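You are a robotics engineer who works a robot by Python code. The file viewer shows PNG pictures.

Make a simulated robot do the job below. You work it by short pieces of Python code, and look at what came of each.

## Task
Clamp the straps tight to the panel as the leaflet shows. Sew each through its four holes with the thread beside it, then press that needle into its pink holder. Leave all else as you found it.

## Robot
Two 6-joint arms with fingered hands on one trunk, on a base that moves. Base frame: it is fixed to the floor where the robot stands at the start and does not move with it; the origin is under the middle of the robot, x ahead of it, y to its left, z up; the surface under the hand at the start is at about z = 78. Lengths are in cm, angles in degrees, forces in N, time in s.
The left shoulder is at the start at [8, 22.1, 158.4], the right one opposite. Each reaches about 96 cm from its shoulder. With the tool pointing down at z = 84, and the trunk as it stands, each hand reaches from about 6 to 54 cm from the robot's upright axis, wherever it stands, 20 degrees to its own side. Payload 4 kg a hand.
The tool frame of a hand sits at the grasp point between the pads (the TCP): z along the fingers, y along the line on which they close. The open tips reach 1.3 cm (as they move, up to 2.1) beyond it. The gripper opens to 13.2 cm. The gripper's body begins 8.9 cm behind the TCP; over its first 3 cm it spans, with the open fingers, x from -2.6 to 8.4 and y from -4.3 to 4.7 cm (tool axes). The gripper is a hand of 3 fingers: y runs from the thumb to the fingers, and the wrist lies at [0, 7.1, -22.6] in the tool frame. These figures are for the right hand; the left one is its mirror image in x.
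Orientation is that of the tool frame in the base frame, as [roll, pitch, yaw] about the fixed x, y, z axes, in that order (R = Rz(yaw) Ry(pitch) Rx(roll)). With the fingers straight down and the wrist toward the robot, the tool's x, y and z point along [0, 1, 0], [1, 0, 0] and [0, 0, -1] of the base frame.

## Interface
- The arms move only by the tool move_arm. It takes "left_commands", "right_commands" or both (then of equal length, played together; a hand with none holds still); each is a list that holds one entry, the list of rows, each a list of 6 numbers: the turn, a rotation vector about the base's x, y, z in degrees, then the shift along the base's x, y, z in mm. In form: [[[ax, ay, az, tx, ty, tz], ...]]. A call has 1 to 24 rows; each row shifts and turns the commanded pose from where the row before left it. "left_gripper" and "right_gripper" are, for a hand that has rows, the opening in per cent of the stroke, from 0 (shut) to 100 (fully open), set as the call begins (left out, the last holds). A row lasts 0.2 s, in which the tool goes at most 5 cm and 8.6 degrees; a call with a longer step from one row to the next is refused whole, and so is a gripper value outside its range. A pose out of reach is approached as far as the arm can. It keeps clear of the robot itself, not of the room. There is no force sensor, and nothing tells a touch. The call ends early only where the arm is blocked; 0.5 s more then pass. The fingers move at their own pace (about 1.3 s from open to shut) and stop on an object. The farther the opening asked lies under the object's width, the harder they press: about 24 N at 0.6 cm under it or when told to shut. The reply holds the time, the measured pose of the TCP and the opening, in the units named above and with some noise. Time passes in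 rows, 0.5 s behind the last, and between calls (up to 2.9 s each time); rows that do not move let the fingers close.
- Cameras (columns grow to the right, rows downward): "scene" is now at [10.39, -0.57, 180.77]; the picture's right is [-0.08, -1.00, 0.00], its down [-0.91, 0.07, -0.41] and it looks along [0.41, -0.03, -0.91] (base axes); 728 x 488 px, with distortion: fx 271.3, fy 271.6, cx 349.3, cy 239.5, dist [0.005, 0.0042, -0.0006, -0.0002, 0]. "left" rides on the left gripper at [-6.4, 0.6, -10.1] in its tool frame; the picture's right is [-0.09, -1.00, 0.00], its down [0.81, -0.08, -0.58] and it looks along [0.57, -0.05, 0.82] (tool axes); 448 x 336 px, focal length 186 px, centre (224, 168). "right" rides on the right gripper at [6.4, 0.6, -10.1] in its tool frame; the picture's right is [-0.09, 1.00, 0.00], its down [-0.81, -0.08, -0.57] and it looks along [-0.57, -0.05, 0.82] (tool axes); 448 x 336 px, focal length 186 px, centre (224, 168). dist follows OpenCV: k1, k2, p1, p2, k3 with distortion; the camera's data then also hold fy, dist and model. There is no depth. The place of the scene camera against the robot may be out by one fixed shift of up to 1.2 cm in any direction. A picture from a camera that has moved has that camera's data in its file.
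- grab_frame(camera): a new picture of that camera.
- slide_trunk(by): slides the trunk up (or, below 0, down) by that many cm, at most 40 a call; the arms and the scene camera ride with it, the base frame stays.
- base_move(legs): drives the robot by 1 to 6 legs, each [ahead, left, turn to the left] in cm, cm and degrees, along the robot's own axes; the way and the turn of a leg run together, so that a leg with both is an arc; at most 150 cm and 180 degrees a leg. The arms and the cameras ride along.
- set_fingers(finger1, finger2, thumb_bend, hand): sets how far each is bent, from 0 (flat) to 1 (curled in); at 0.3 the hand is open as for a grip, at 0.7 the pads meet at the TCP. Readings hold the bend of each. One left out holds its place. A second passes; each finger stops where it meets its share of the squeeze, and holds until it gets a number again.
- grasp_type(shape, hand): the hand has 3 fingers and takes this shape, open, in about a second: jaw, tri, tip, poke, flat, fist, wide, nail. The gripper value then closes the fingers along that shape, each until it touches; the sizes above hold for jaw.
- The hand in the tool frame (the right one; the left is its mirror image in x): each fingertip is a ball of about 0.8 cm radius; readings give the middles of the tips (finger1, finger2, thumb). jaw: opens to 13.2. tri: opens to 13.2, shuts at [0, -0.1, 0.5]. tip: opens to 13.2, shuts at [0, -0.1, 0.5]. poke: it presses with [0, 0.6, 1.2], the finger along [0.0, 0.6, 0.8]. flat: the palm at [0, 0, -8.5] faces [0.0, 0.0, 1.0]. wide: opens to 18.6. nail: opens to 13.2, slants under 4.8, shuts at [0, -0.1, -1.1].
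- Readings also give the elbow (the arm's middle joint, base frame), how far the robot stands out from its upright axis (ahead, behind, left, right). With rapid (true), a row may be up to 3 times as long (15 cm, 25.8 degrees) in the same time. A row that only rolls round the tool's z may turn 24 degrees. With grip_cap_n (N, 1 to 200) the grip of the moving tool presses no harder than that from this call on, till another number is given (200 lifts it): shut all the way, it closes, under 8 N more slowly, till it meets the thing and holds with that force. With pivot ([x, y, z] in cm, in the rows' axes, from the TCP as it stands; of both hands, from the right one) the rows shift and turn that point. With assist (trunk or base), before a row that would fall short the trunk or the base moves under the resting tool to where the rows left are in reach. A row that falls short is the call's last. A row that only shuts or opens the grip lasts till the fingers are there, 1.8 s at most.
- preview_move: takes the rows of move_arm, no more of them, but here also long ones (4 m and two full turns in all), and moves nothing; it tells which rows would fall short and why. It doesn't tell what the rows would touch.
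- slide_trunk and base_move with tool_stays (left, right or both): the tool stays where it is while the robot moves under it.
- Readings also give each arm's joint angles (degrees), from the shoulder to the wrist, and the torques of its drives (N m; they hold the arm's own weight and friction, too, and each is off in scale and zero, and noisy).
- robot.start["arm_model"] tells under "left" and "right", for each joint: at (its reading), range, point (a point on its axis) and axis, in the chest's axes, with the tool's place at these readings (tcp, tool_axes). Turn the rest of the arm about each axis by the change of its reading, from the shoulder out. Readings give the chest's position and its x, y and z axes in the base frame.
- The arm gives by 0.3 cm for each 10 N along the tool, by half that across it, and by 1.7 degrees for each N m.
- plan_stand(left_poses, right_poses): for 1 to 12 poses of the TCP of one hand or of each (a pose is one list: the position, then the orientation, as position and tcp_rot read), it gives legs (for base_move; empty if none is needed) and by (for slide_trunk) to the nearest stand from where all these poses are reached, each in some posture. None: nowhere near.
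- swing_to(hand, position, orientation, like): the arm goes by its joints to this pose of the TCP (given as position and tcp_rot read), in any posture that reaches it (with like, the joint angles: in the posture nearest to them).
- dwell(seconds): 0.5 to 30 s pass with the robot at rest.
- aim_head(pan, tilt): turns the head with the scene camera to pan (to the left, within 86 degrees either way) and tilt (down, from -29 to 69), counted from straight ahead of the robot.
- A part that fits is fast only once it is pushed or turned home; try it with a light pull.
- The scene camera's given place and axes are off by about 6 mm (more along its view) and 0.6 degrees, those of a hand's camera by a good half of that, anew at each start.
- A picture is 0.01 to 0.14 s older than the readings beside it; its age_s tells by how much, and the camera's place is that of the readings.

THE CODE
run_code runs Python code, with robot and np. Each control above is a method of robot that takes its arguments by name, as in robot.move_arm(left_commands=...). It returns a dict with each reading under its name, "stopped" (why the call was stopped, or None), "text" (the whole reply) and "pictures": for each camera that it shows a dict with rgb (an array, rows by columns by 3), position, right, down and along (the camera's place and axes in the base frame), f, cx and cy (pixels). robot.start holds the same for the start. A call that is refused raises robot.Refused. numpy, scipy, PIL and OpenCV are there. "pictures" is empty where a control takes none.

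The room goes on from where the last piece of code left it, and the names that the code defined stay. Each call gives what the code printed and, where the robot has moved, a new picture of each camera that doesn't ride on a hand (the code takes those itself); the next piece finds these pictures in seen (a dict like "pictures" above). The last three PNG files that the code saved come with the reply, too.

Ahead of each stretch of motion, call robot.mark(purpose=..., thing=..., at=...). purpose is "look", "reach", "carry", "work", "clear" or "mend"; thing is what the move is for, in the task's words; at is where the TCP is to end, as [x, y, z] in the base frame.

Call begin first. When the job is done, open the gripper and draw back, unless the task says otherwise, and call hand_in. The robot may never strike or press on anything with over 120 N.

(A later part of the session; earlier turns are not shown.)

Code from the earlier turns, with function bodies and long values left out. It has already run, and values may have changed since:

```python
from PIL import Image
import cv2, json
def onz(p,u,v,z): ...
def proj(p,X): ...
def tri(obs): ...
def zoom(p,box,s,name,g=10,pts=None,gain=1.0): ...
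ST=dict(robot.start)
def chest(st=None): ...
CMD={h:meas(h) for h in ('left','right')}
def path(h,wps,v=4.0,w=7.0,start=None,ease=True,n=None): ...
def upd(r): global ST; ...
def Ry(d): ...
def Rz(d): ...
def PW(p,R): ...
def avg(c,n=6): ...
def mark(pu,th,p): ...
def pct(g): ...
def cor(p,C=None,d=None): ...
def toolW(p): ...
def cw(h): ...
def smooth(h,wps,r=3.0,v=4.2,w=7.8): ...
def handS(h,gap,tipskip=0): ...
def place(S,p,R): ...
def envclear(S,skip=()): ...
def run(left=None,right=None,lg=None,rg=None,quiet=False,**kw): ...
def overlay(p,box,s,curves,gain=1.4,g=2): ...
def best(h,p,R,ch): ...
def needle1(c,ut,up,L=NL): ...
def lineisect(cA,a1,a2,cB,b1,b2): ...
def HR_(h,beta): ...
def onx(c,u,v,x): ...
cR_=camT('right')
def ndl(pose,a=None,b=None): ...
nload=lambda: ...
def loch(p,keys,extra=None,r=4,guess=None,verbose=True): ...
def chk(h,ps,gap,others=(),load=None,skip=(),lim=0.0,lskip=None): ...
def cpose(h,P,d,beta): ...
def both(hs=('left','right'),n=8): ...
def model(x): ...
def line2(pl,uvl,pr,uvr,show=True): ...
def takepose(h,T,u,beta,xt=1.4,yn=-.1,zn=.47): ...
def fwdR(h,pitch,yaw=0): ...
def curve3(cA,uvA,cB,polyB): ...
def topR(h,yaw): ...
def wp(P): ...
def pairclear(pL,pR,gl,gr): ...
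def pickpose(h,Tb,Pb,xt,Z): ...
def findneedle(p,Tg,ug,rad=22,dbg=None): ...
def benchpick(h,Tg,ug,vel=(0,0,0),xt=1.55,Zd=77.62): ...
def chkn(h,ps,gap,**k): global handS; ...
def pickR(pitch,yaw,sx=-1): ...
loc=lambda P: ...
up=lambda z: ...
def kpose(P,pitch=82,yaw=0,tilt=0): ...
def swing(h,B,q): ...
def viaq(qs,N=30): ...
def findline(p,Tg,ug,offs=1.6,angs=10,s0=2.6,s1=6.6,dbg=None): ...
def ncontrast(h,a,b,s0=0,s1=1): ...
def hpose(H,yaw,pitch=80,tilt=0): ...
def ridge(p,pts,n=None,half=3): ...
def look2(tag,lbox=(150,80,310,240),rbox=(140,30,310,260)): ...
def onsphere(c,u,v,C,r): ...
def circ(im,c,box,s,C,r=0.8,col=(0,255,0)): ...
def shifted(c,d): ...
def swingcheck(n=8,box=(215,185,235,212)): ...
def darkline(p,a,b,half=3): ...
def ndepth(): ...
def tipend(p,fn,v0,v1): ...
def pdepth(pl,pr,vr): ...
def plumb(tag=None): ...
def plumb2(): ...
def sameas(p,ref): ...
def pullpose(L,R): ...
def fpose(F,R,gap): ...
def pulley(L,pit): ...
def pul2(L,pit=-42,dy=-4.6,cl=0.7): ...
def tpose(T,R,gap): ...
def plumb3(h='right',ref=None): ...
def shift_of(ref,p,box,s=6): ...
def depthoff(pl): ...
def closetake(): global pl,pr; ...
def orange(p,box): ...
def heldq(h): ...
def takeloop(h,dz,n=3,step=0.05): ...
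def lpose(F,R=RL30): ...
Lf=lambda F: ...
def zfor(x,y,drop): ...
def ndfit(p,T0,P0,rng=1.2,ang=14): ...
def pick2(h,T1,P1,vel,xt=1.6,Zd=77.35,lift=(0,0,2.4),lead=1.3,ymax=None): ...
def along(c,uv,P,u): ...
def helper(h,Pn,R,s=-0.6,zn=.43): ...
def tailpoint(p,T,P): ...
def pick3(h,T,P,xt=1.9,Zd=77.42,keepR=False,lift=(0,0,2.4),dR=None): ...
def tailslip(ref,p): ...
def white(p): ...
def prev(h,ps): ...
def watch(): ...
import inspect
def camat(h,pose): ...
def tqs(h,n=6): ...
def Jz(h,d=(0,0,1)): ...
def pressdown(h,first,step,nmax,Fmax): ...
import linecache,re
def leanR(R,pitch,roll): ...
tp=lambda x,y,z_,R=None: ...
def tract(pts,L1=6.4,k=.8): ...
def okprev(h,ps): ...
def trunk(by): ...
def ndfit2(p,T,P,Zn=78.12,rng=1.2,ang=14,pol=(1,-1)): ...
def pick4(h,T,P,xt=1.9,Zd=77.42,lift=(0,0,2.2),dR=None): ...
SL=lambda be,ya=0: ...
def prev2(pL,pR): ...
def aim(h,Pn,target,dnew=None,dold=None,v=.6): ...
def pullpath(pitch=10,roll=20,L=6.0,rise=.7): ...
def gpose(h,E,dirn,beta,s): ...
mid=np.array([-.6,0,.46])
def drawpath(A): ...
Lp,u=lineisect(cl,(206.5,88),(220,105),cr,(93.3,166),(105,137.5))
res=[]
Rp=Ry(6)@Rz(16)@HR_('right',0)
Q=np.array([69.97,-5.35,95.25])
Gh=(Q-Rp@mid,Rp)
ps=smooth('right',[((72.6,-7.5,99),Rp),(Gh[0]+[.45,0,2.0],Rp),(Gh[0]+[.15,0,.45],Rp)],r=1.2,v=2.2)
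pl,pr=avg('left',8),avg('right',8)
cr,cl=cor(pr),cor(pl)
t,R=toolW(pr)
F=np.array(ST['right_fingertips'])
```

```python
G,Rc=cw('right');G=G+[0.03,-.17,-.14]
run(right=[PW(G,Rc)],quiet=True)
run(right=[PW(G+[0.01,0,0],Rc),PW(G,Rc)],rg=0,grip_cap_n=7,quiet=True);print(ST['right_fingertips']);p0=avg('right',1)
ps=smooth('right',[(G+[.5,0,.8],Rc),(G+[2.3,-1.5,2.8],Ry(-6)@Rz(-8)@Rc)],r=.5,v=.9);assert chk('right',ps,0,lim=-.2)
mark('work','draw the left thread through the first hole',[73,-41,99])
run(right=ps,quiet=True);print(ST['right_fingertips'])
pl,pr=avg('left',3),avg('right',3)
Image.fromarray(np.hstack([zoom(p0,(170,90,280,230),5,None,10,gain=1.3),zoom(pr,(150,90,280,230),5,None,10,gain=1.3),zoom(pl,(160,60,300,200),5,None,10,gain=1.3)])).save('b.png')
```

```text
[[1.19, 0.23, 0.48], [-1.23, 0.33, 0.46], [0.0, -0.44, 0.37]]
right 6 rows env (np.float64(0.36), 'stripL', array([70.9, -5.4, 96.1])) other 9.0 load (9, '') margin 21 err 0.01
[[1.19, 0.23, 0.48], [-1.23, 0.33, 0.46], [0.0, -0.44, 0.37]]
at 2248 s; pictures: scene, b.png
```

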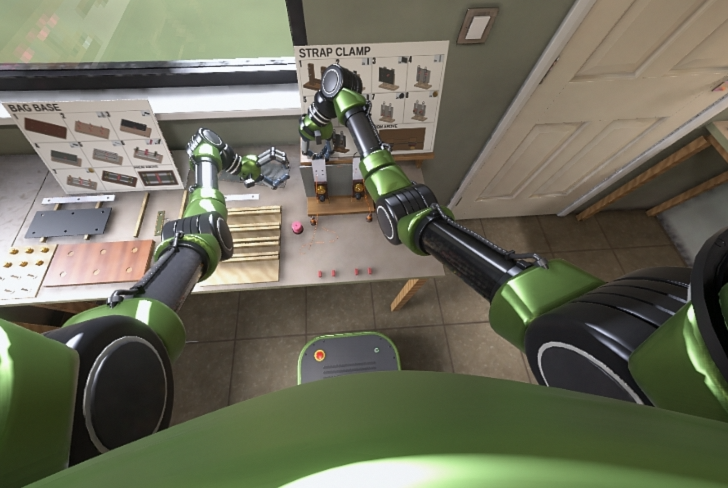

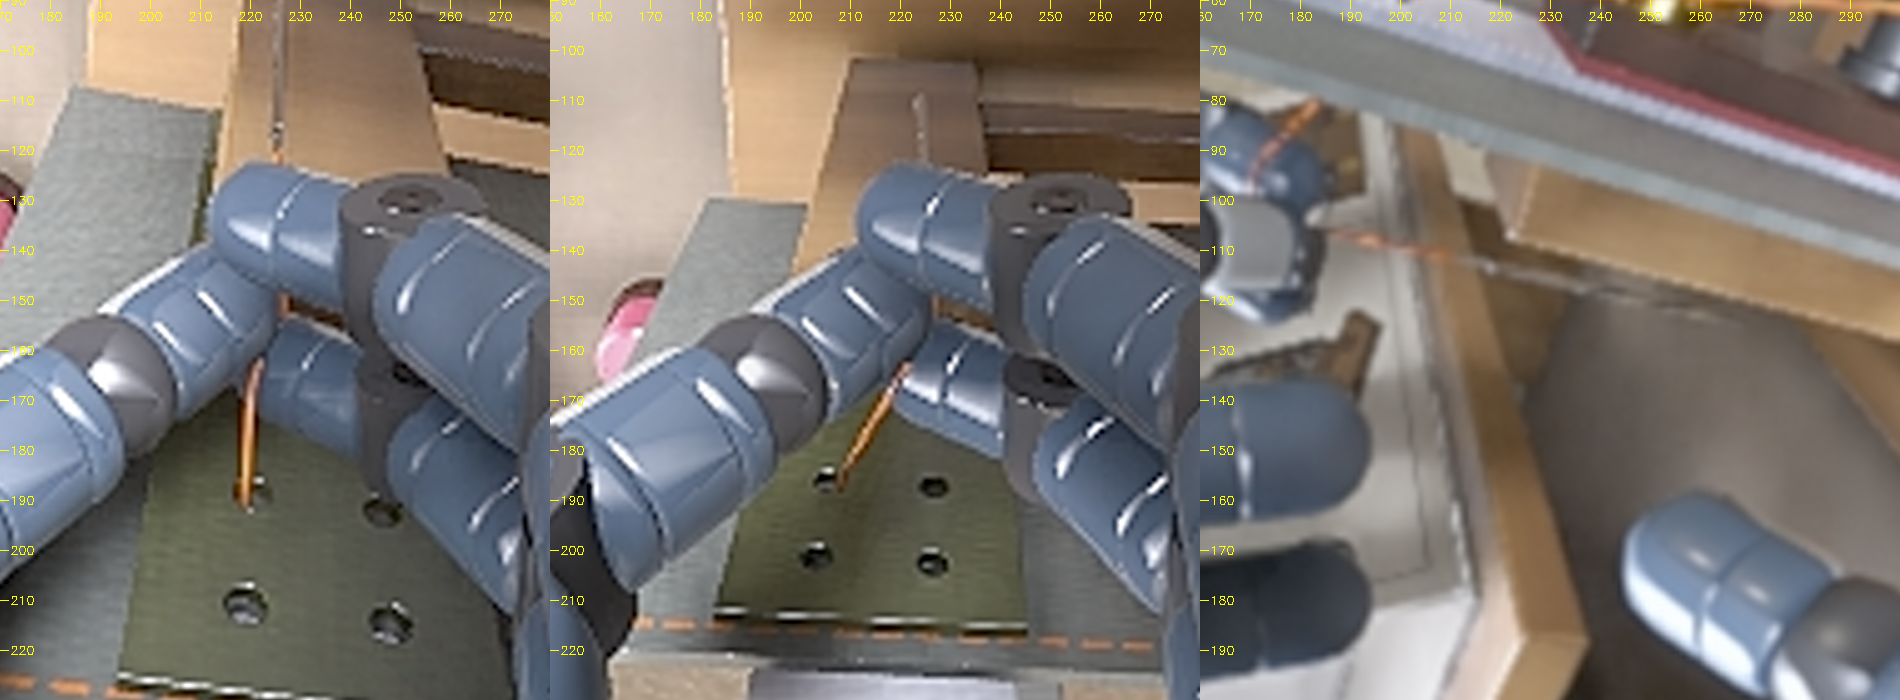

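```python
RD=Ry(-8)@Rz(0)@HR_('right',-8)
ps=smooth('right',[((73.9,-10,99.3),Ry(-4)@Rz(4)@HR_('right',-6)),((73.6,-24,99.5),RD),((72.5,-42,99),RD)],r=3,v=2.2)
assert chk('right',ps,0,lim=.2) and okprev('right',ps)
run(right=ps);print(ST['right_fingertips'])
pl,pr=avg('left',4),avg('right',4);ps_=avg('scene',8)
Image.fromarray(np.hstack([zoom(pl,(150,0,448,240),3,None,20,gain=1.3),zoom(pr,(0,40,300,280),3,None,20,gain=1.3)])).save('b.png')
Image.fromarray(zoom(ps_,(280,140,450,260),7,None,10)).save('a.png')
```

```text
right 18 rows env (np.float64(2.4), 'ring2R', array([ 73.7, -20.2,  99.4])) other 9.0 load (9, '') margin 6 err 0.00
prev ok
t 2252.8
right W [ 72.32 -41.94  99.02] err [-0.18  0.06  0.02] rot err [-0.32  0.21 -0.08] gap 0.01 q [  18.2   35.    74.6   51.5 -110.2   87.7]
[[1.19, 0.23, 0.48], [-1.23, 0.33, 0.46], [0.0, -0.44, 0.37]]
at 2253 s; pictures: scene, b.png, a.png
```

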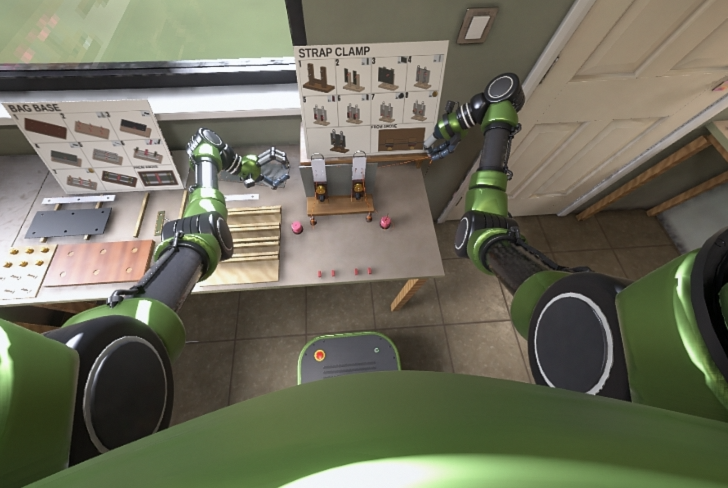

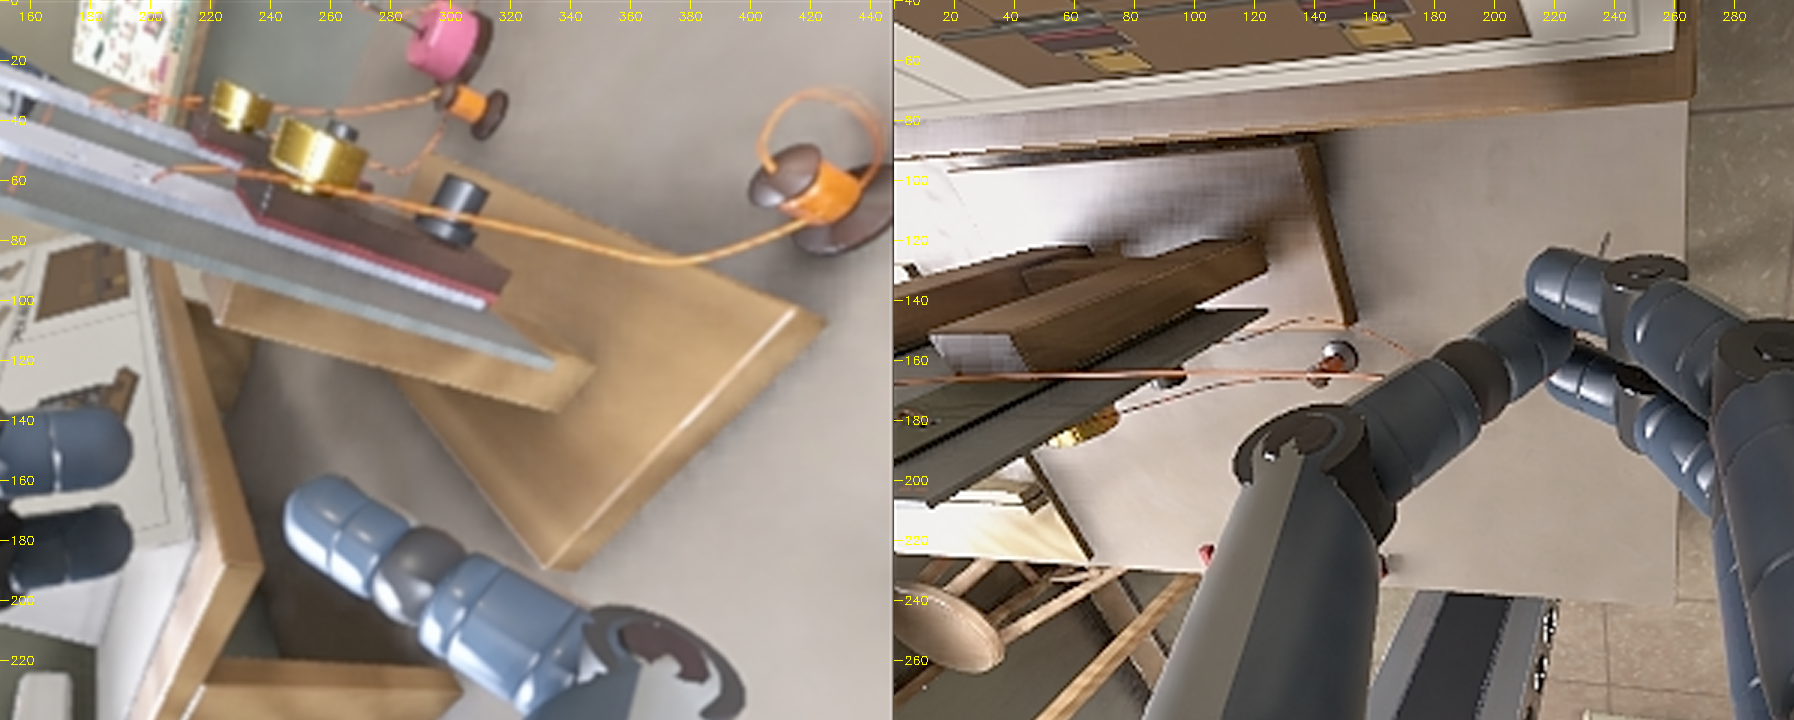

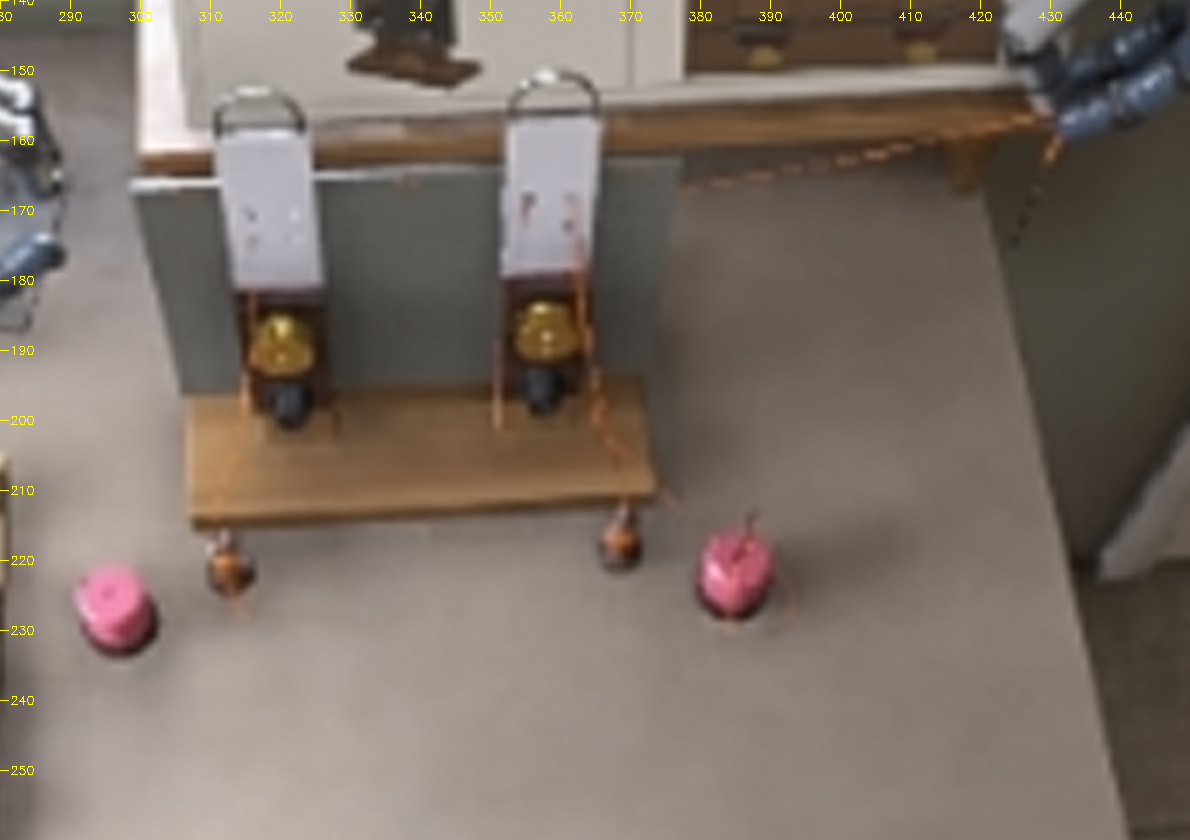

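```python
cs,cr=cor(ps_),cor(pr);t,R=toolW(pr);print(t+R@mid)
print(tri([(cs,424.7,175.3),(cr,238.3,117)]),onx(cr,238.3,117,(t+R@mid)[0]),onx(cs,424.7,175.3,(t+R@mid)[0]),onx(cs,429.3,163.5,(t+R@mid)[0]))
RL_=Ry(-22)@Rz(10)@HR_('right',-8)
mp=lambda P,R=RL_:(np.array(P,float)-R@mid,R)
p1=smooth('right',[mp((66,-42,96),Ry(-16)@Rz(5)@HR_('right',-8)),mp((61,-41.3,91))],r=3,v=1.6)
print(chk('right',p1,0),okprev('right',p1))
for P in ((61,-41.3,89),(66,-38,85),(69.5,-35.5,80.5)): print(best('right',*mp(P),chest())[:36],envclear(place(handS('right',3),*mp(P))))
```

```text
[ 71.8  -41.87  98.48]
(array([ 72.28, -42.22,  88.2 ]), [[-0.2, -0.1], [0.5, 0.2]]) [ 71.8  -41.96  85.95] [ 71.8  -42.04  88.8 ] [ 71.8  -41.99  94.78]
right 10 rows env (np.float64(5.63), 'shelf', array([ 72.2, -42. ,  98.9])) other 9.0 load (9, '') margin 3 err 0.01
prev ok
True True
[23, 11, 94, 50, -108, 64] m6 | [23, (np.float64(9.810182564329676), 'table')
[17, 16, 80, 49, -98, 61] m16 | [17, (np.float64(5.8101825643296765), 'table')
[13, 22, 64, 48, -89, 56] m26 | [13, (np.float64(1.3101825643296763), 'table')
at 2254 s; pictures: scene
```

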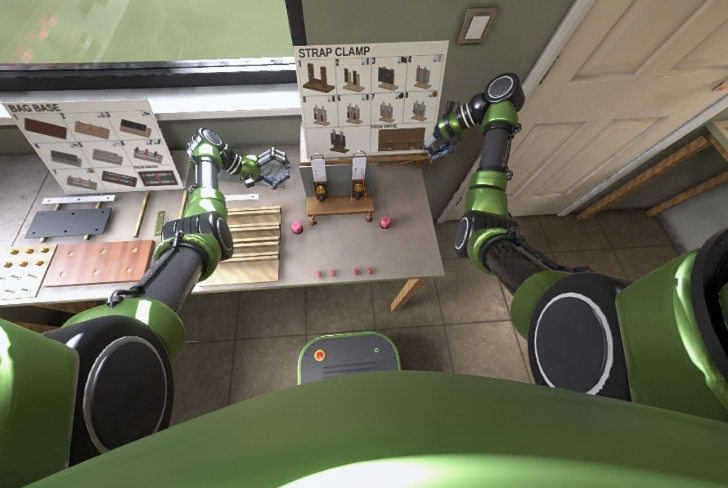

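```python
P0=np.array([59.8,-41.0]);dd=np.array([np.cos(np.radians(25)),np.sin(np.radians(25))])
arc=[mp((*(P0+dd*10.5*np.sin(np.radians(a))),78+10.1*np.cos(np.radians(a)))) for a in (12,25,40,55,68,80)]
ps=smooth('right',[mp((65,-42,95.5),Ry(-18)@Rz(5)@HR_('right',-8)),mp((*P0,91)),mp((*(P0+.3*dd),88.5))]+arc,r=1.5,v=1.3)
assert chk('right',ps,0,lim=.1)
mark('carry','left needle: lay it on the bench to pick it up by its eye end',arc[-1][0])
run(right=ps)
pr=avg('right',4);ps_=avg('scene',6)
Image.fromarray(zoom(pr,(100,100,340,336),3.8,None,20,gain=1.3)).save('b.png')
```

```text
right 25 rows env (np.float64(0.66), 'table', array([ 69.6, -36.6,  80.4])) other 9.0 load (9, '') margin 4 err 0.01
t 2260.0
right W [ 69.29 -36.67  80.39] err [-0.26 -0.09 -0.01] rot err [0.12 0.18 0.3 ] gap 0.01 q [ 14.6  20.8  64.9  48.  -89.8  54.5]
at 2260 s; pictures: scene, b.png
```

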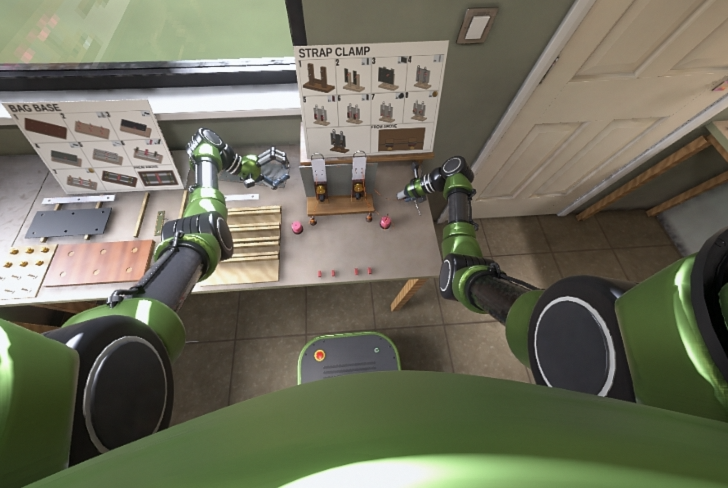

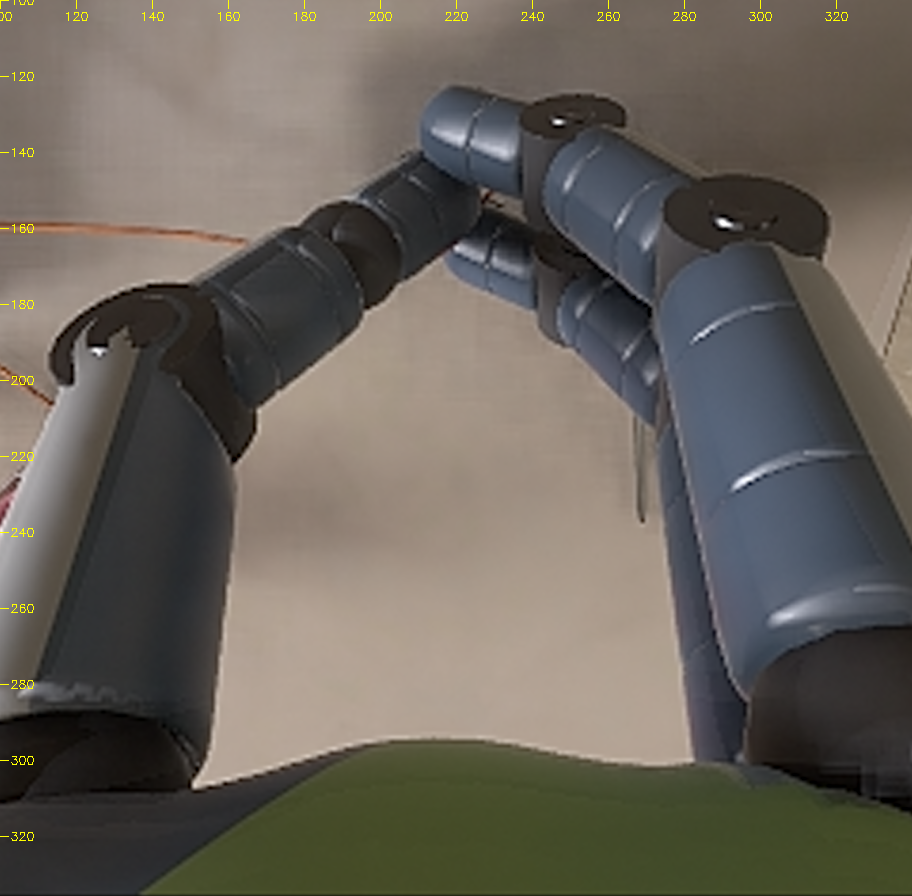

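```python
cr=cor(pr);Pq=onz(cr,269,237.5,78.12);Pm=onz(cr,268,211,78.12);T=Pq+(Pm-Pq)/np.linalg.norm(Pm-Pq)*7.25;print(Pq,T,np.degrees(np.arctan2(*(T-Pq)[1::-1])))
G,Rc=cw('right');Gv=pickpose('right',T,Pq,1.9,82.5)
ps=[CMD['right']]*3+smooth('right',[(G+[0,-.9,0],Rc),(G+[-.6,-1.6,2.2],Rc),Gv],r=.6,v=1.3)
assert chk('right',ps,3.5,lim=.1)
mark('reach','left needle (eye end)',np.r_[Gv[0][:2],77.4])
run(right=ps,rg=pct(3.5),grip_cap_n=15,quiet=True)
upd(robot.grasp_type(shape='nail',hand='right'))
pr=avg('right',4);T1,P1,sc=ndfit2(pr,T,Pq,rng=2,ang=25);print(T1,P1);cr=cor(pr)
Image.fromarray(overlay(pr,(100,40,340,260),4,[(proj(cr,np.linspace(T1,P1,8)),(0,255,0))],g=20)).save('b.png')
```

```text
[ 62.24 -41.51  78.12] [ 69.31 -39.9   78.12] 12.860365567598175
right 10 rows env (np.float64(0.48), 'shelf', array([ 67.5, -40.5,  82.5])) other 9.0 load (9, '') margin 12 err 0.00
fit 21.0 pol 1 tail found
[ 68.31 -40.65  78.12] [ 61.31 -42.51  78.12]
at 2264 s; pictures: scene, b.png
```

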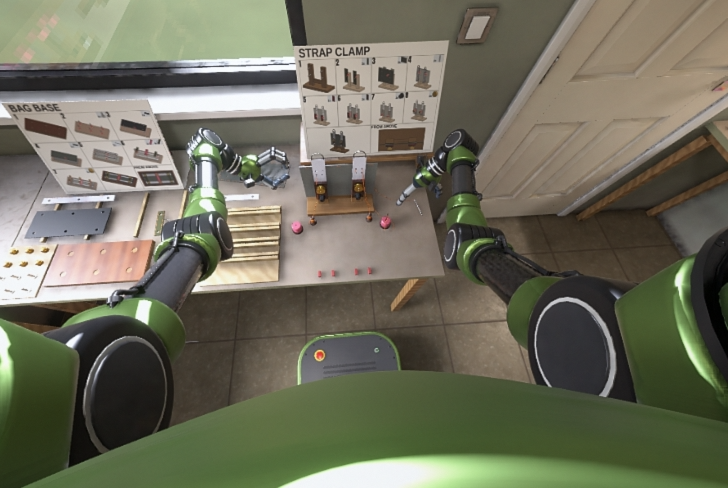

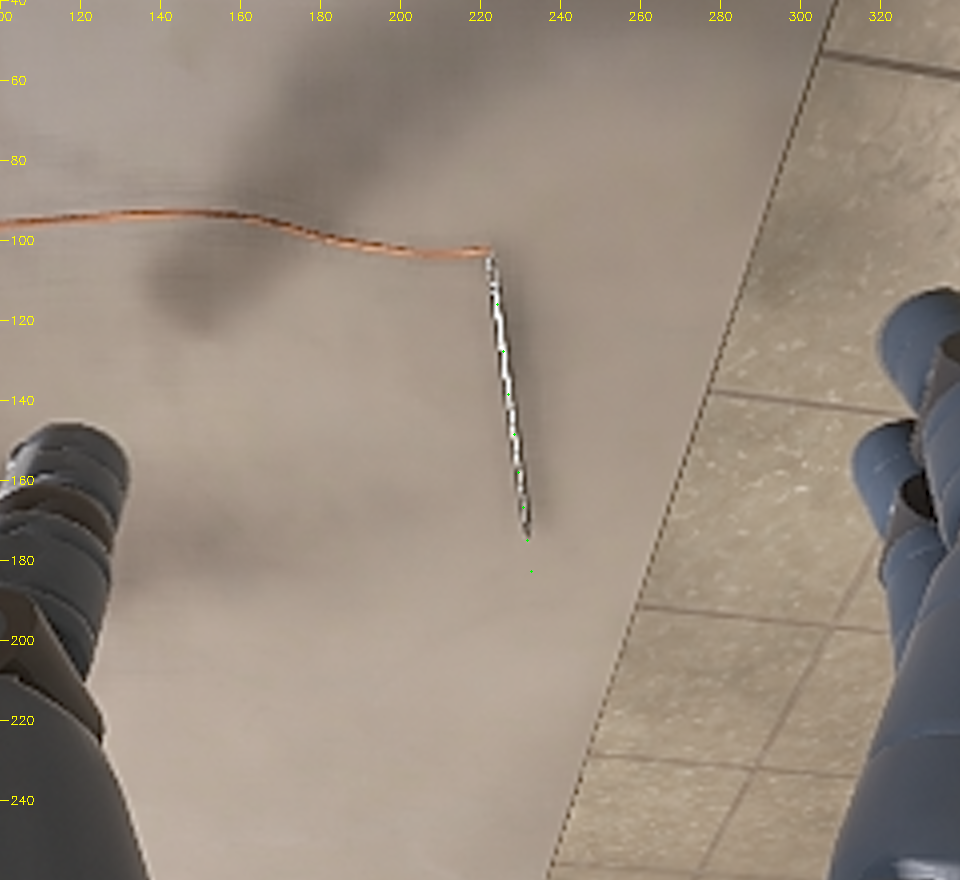

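```python
G=pickpose('right',T1,P1,1.85,80.3);ps=path('right',[PW(*G)],n=6);assert chkn('right',ps,1.8)
run(right=ps,rg=pct(1.8),grip_cap_n=15,quiet=True);print(ST['right_finger_gap'])
pr=pick4('right',T1,P1,xt=1.85,lift=(0,0,2.2))
```

```text
right 6 rows env (np.float64(0.51), 'shelf', array([ 67.4, -40.5,  82.4])) other 9.0 load (9, '') margin 13 err 0.01
2.55
fit 16.4 pol 1 tail found
fit 12.2 pol 1 tail found
in tool [ 0.64 -0.14  0.12] [-6.61 -0.07  0.15]
t 2272.0 gap 0.29 [[1.18, 0.85, -1.08], [-1.22, 0.83, -1.14], [-0.05, -1.1, -1.28]] [0.74, 0.74, 0.56]
[[1.16, 0.33, -1.13], [-1.19, 0.42, -1.13], [-0.05, -0.68, -1.24]]
at 2274 s; pictures: scene, b.png
```

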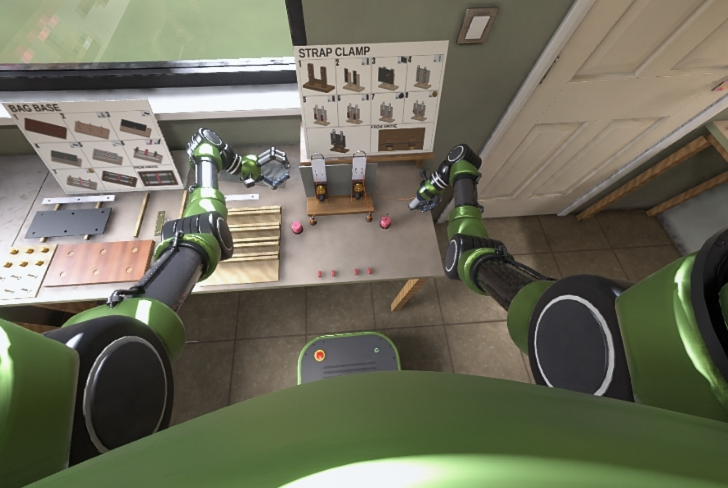

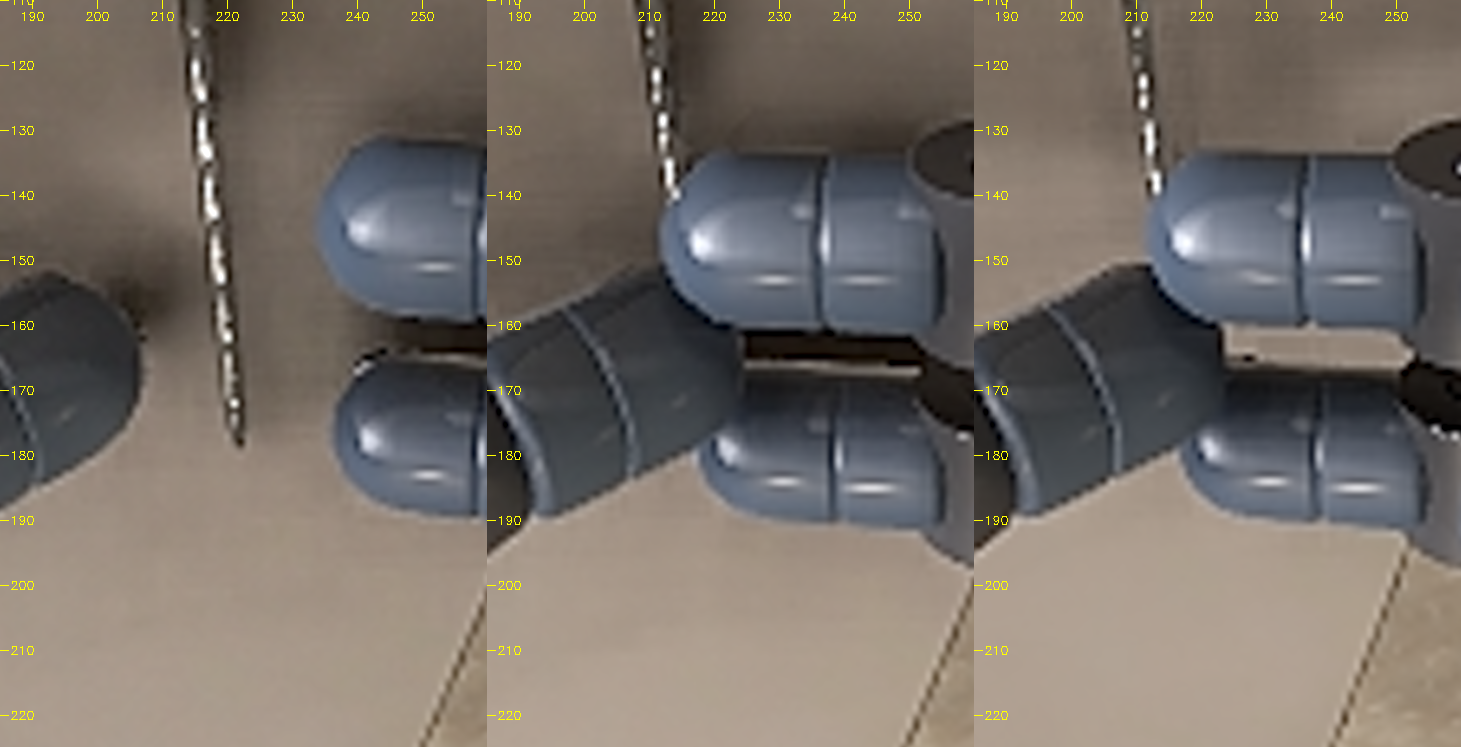

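```python
src=inspect.getsource(ndfit2).replace("o=(I[...,0]-I[...,2])/(I[...,0]+1)","o=(I[...,0]-I[...,2])/(I[...,0]+1);o=o-cv2.medianBlur((np.clip(o,0,1)*255).astype(np.uint8),15)/np.float32(255)").replace("sm(o,X)<.25","sm(o,X)<.16").replace("v.max()>.22","v.max()>.2")
exec(src);linecache.cache['ndfit2src']=None
pr=avg('right',6);cr=cor(pr);t,R=toolW(pr)
T=t+R@[5.3,-.27,-.38];Pq=t+R@[-1.9,-.27,-.38];T1,P1,sc=ndfit2(pr,T,Pq,Zn=T[2],rng=.5,ang=5);print(R.T@(T1-t),R.T@(P1-t))
Image.fromarray(overlay(pr,(150,40,290,200),5.5,[(proj(cr,np.linspace(T1,P1,8)),(0,255,0))],g=10)).save('b.png')
```

```text
fit 9.5 pol -1 tail found
[ 5.41 -0.38 -0.38] [-1.84 -0.51 -0.35]
at 2274 s; pictures: b.png
```

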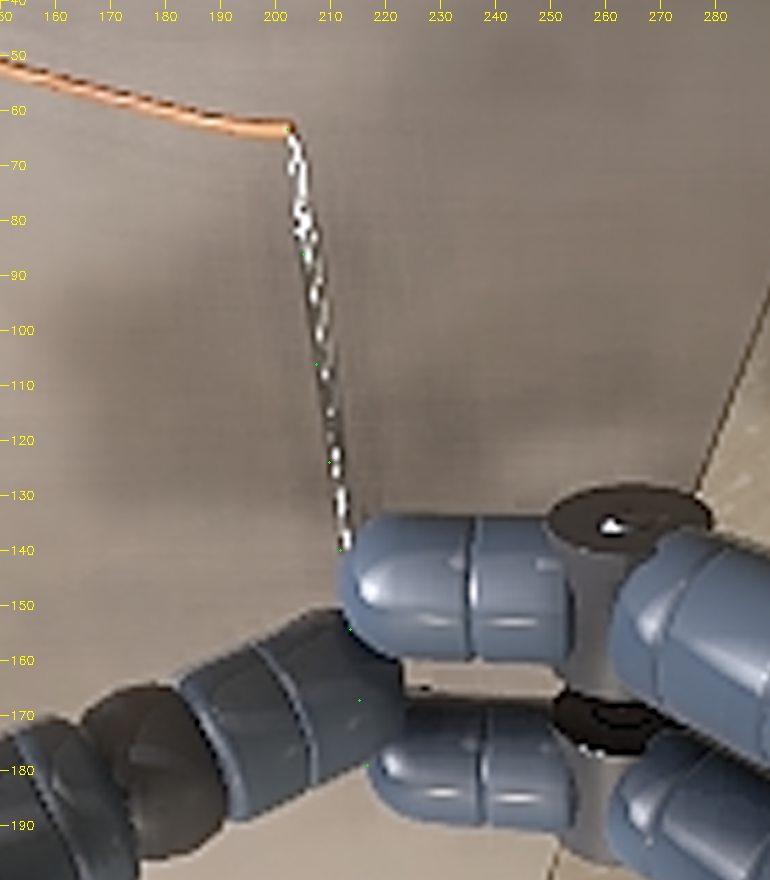

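```python
G,Rc=cw('right');Gd=np.array([G[0]-.3,G[1]+1.5,77.72])
mark('mend','left needle: grip it again at the eye end',Gd+Rc[:,0]*3.5)
run(right=smooth('right',[(Gd+[0,0,.6],Rc),(Gd,Rc)],r=.3,v=.8),quiet=True,force=True)
run(right=[PW(Gd,Rc)]*2+smooth('right',[(Gd+[0,0,.7],Rc),(Gd+[0,0,.75]+Rc[:,0]*3.4,Rc)],r=.4,v=1.3),rg=pct(1.8),grip_cap_n=15,quiet=True,force=True)
T=Gd+Rc@[5.4,-.27,0];Pq=Gd+Rc@[-1.85,-.27,0];T[2]=Pq[2]=78.12
pr=pick4('right',T,Pq,xt=1.85,lift=(0,0,2.2))
```

```text
fit 19.1 pol -1 tail found
fit 18.9 pol -1 tail found
in tool [ 0.98 -0.2   0.49] [-6.27 -0.28  0.51]
t 2281.4 gap 0.0 [[1.19, 0.39, -1.1], [-1.2, 0.41, -1.06], [0.05, -0.56, -1.33]] [0.76, 0.76, 0.6]
[[1.19, 0.39, -1.1], [-1.2, 0.41, -1.06], [0.05, -0.56, -1.33]]
at 2283 s; pictures: scene, b.png
```

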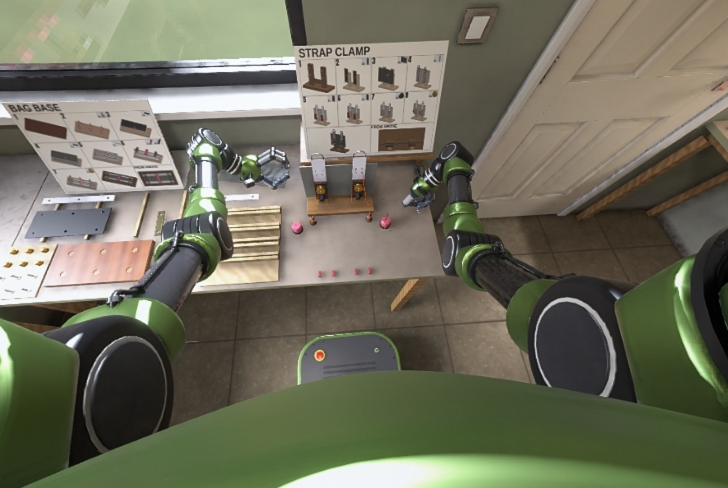

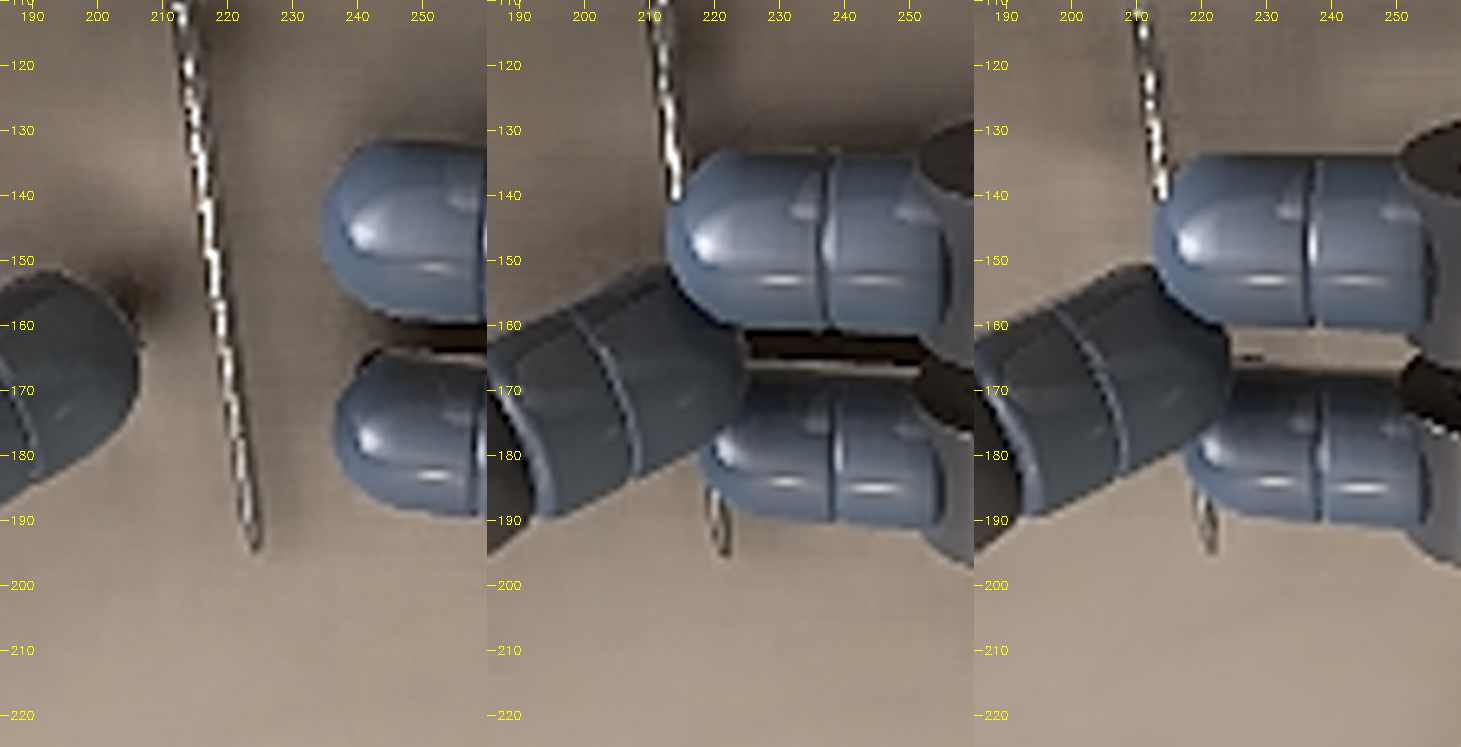

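```python
pr=avg('right',2);cr=cor(pr);t,R=toolW(pr)
I=np.asarray(pr['rgb'],np.float32);o=(I[...,0]-I[...,2])/(I[...,0]+1);o2=cv2.GaussianBlur(I[...,0]-I[...,2],(0,0),.8)
sm=lambda A,X:cv2.remap(A,*[np.ascontiguousarray(x,np.float32) for x in np.moveaxis(proj(cr,X),-1,0)],cv2.INTER_LINEAR)
xs=np.arange(2,4.6,.15);X=t+np.array([[[x,y,-.38] for y in np.arange(-.45,-.04,.04)] for x in xs])@R.T
print(np.c_[xs,sm(o,X).max(1),sm(o2,X).max(1)].round(2).tolist())
Image.fromarray(zoom(pr,(170,70,260,210),6,None,10)).save('b.png')
```

```text
[[2.0, 0.29, 20.63], [2.15, 0.28, 20.11], [2.3, 0.49, 20.65], [2.45, 0.35, 20.95], [2.6, 0.27, 20.56], [2.75, 0.39, 20.34], [2.9, 0.44, 21.04], [3.05, 0.24, 20.9], [3.2, 0.25, 21.8], [3.35, 0.24, 21.47], [3.5, 0.25, 21.43], [3.65, 0.33, 22.1], [3.8, 0.56, 51.73], [3.95, 0.69, 103.26], [4.1, 0.28, 29.2], [4.25, 0.26, 22.18], [4.4, 0.26, 22.91], [4.55, 0.26, 23.57]]
at 2283 s; pictures: b.png
```

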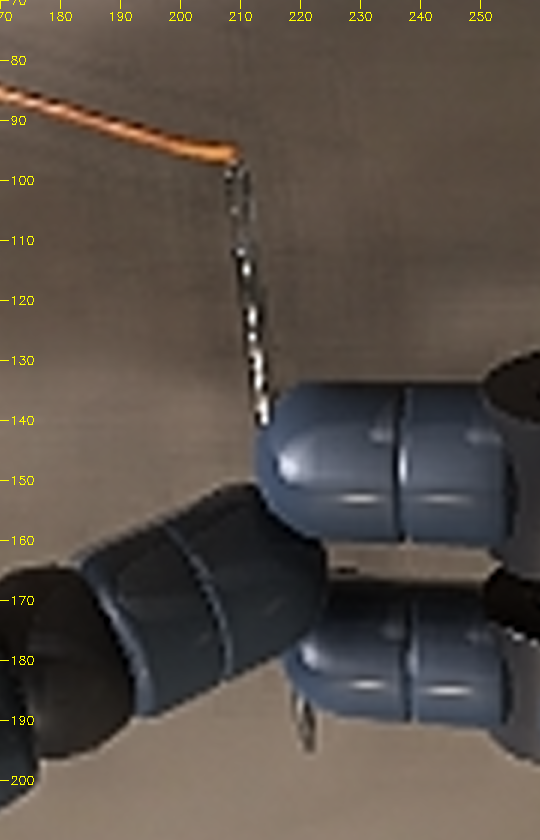

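```python
def ndfit2(p,T,P,Zn=78.12,rng=1.2,ang=14,pol=(1,-1)):
    """needle's line on the bench: a bright or a dark ridge; tail = where the orange thread begins"""
    p['d']=np.zeros(6);c=cor(p);I=np.asarray(p['rgb'],np.float32);g=I.mean(2);rb=I[...,0]-I[...,2]
    o=cv2.GaussianBlur(rb,(0,0),.8)-(cv2.medianBlur(np.clip(rb+100,0,255).astype(np.uint8),15).astype(np.float32)-100)
    u0=(T-P)[:2];a0=np.arctan2(u0[1],u0[0]);M=(T+P)/2;ss=np.linspace(-3,2.6,28);b=(-1e9,)
    sm=lambda A,X:cv2.remap(A,*[np.ascontiguousarray(x,np.float32) for x in np.moveaxis(proj(c,X),-1,0)],cv2.INTER_LINEAR)
    for da in np.radians(np.arange(-ang,ang+.1,.5)):
        u=np.array([np.cos(a0+da),np.sin(a0+da),0]);n=np.array([-u[1],u[0],0]);of=np.arange(-rng,rng,.025)
        X=np.r_[M[:2],Zn]+of[:,None,None]*n+ss[None,:,None]*u
        c0=sm(g,X);l=sm(g,X+.24*n);r=sm(g,X-.24*n);ok=sm(o,X)<18
        for s in pol:
            sc=(np.clip(np.minimum(s*(c0-l),s*(c0-r)),-10,25)*ok).mean(1);i=sc.argmax()
            if sc[i]>b[0]: b=(sc[i],np.r_[M[:2],Zn]+of[i]*n,u,n,s)
    sc,M,u,n,s=b;T=M+3.62*u;Tt=None
    for s_ in np.arange(-1.6,2.2,.04):
        if sm(o,(T+s_*u+np.outer(np.arange(-.2,.21,.04),n))[None]).max()>27: Tt=T+(s_+.08)*u;break
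    print('fit %.1f pol %d tail shift %.2f'%(sc,s,s_));assert Tt is not None and s_>-1.55
    return Tt,Tt-7.25*u,sc
T=t+R@[3.0,-.27,-.38];Pq=t+R@[-4.2,-.27,-.38];T1,P1,sc=ndfit2(pr,T,Pq,Zn=T[2],rng=.5,ang=5);print(R.T@(T1-t));assert abs((R.T@(T1-t))[0]-3.9)<.15
G,Rc=cw('right');Gd=np.array([G[0],G[1]+.5,77.72])
run(right=smooth('right',[(Gd+[0,0,.6],Rc),(Gd,Rc)],r=.3,v=.8),quiet=True,force=True)
run(right=[PW(Gd,Rc)]*2+smooth('right',[(Gd+[0,0,.7],Rc),(Gd+[0,0,.75]+Rc[:,0]*2.0,Rc)],r=.4,v=1.3),rg=pct(1.8),grip_cap_n=15,quiet=True,force=True)
T=Gd+Rc@[3.9,-.27,0];Pq=Gd+Rc@[-3.35,-.27,0];T[2]=Pq[2]=78.12
pr=pick4('right',T,Pq,xt=1.85,lift=(0,0,2.2))
```

```text
fit 5.2 pol -1 tail shift 0.80
[ 3.9  -0.19 -0.38]
fit 12.6 pol -1 tail shift -0.96
fit 23.2 pol -1 tail shift 0.48
in tool [ 2.24 -0.01  0.27] [-5.01  0.23  0.27]
t 2289.4 gap 0.02 [[1.19, 0.39, -1.08], [-1.16, 0.43, -1.12], [0.02, -0.65, -1.34]] [0.76, 0.76, 0.6]
[[1.19, 0.39, -1.08], [-1.16, 0.43, -1.12], [0.02, -0.65, -1.34]]
at 2291 s; pictures: scene, b.png
```

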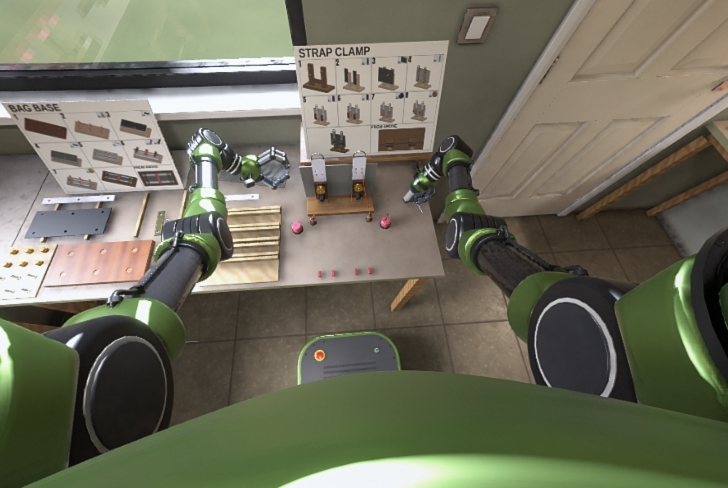

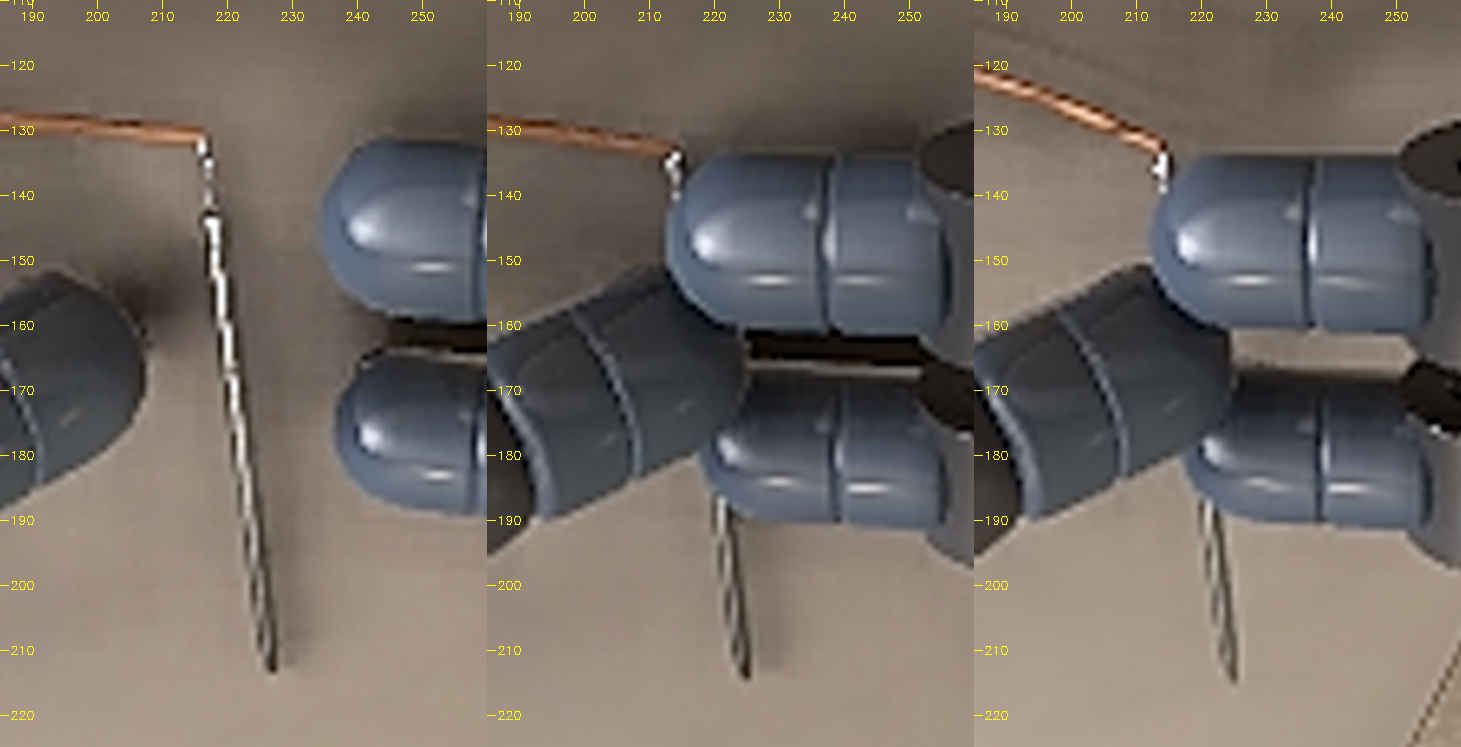

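```python
nT,nP=needle1(cR_,(214,133),(224.7,215),L=7.22);print(nT,nP)
Hc=np.array([68.75,-5.8,97.35]);RU=Ry(-25)@Rz(-12)@HR_('right',-15)
tp_=lambda P,R=RU:(np.array(P,float)-R@nT,R)
ps=smooth('right',[(cw('right')[0]+[0,0,7],Ry(-10)@Rz(5)@HR_('right',-5)),tp_((70,-45,97)),tp_((72.5,-51.5,100))],r=4,v=3)
print([round(float(np.linalg.norm(ndl(wp(x))[0]-Hc)),1) for x in ps])
assert chkn('right',ps,0,load=nload()) and okprev('right',ps)
mark('work','pull the left thread snug through the first hole',tp_((72.5,-56,100))[0])
run(right=ps)
pl,pr=avg('left',6),avg('right',4)
Image.fromarray(np.hstack([zoom(pl,(180,10,448,150),4,None,20,gain=1.3),zoom(pr,(120,90,260,230),4,None,20,gain=1.3)])).save('b.png')
```

```text
[ 1.83 -0.24 -0.6 ] [-5.39 -0.27 -0.6 ]
[37.3, 36.4, 36.0, 36.3, 37.1, 38.3, 40.1, 42.3, 44.7, 45.9]
right 10 rows env (np.float64(0.64), 'shelf', array([ 67.6, -40.3,  80.3])) other 9.0 load (np.float64(2.68), 'table', array([ 67.6, -40.3,  80.3])) margin 13 err 0.01
prev ok
t 2293.2
right W [ 71.09 -51.35  98.93] err [-0.04 -0.16  0.27] rot err [-0.15  0.13  0.26] gap 0.02 q [  32.9   27.9   79.    65.6 -102.5   75. ]
at 2293 s; pictures: scene, b.png
```

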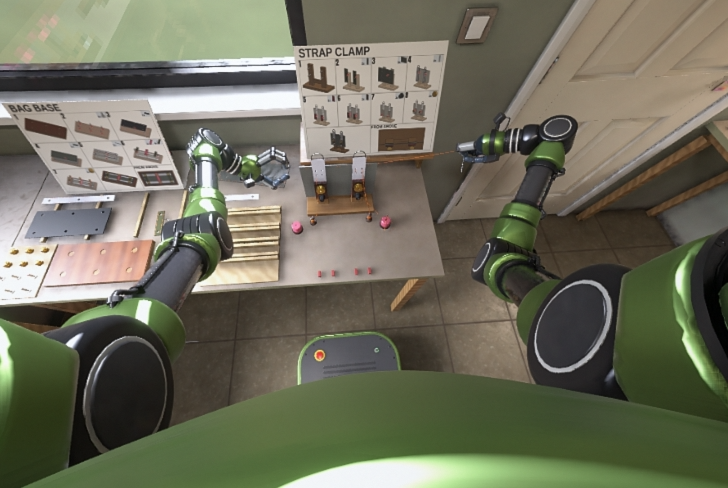

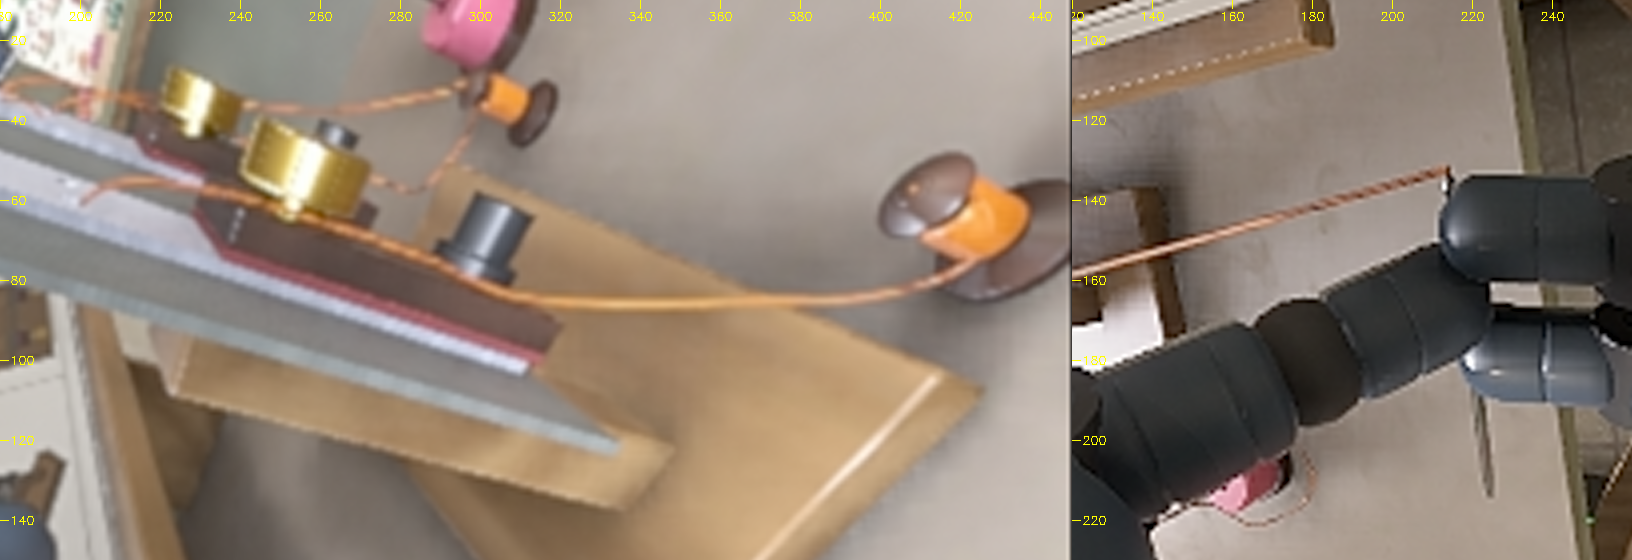

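```python
G,Rc=cw('right');run(right=path('right',[PW(G+[.15,-2.1,.1],Rc)],v=.7),quiet=True)
pl,pr=avg('left',6),avg('right',4)
Image.fromarray(np.hstack([zoom(pl,(180,10,448,150),4,None,20,gain=1.3),zoom(pr,(120,90,260,230),4,None,20,gain=1.3)])).save('b.png')
```

```text
at 2295 s; pictures: scene, b.png
```

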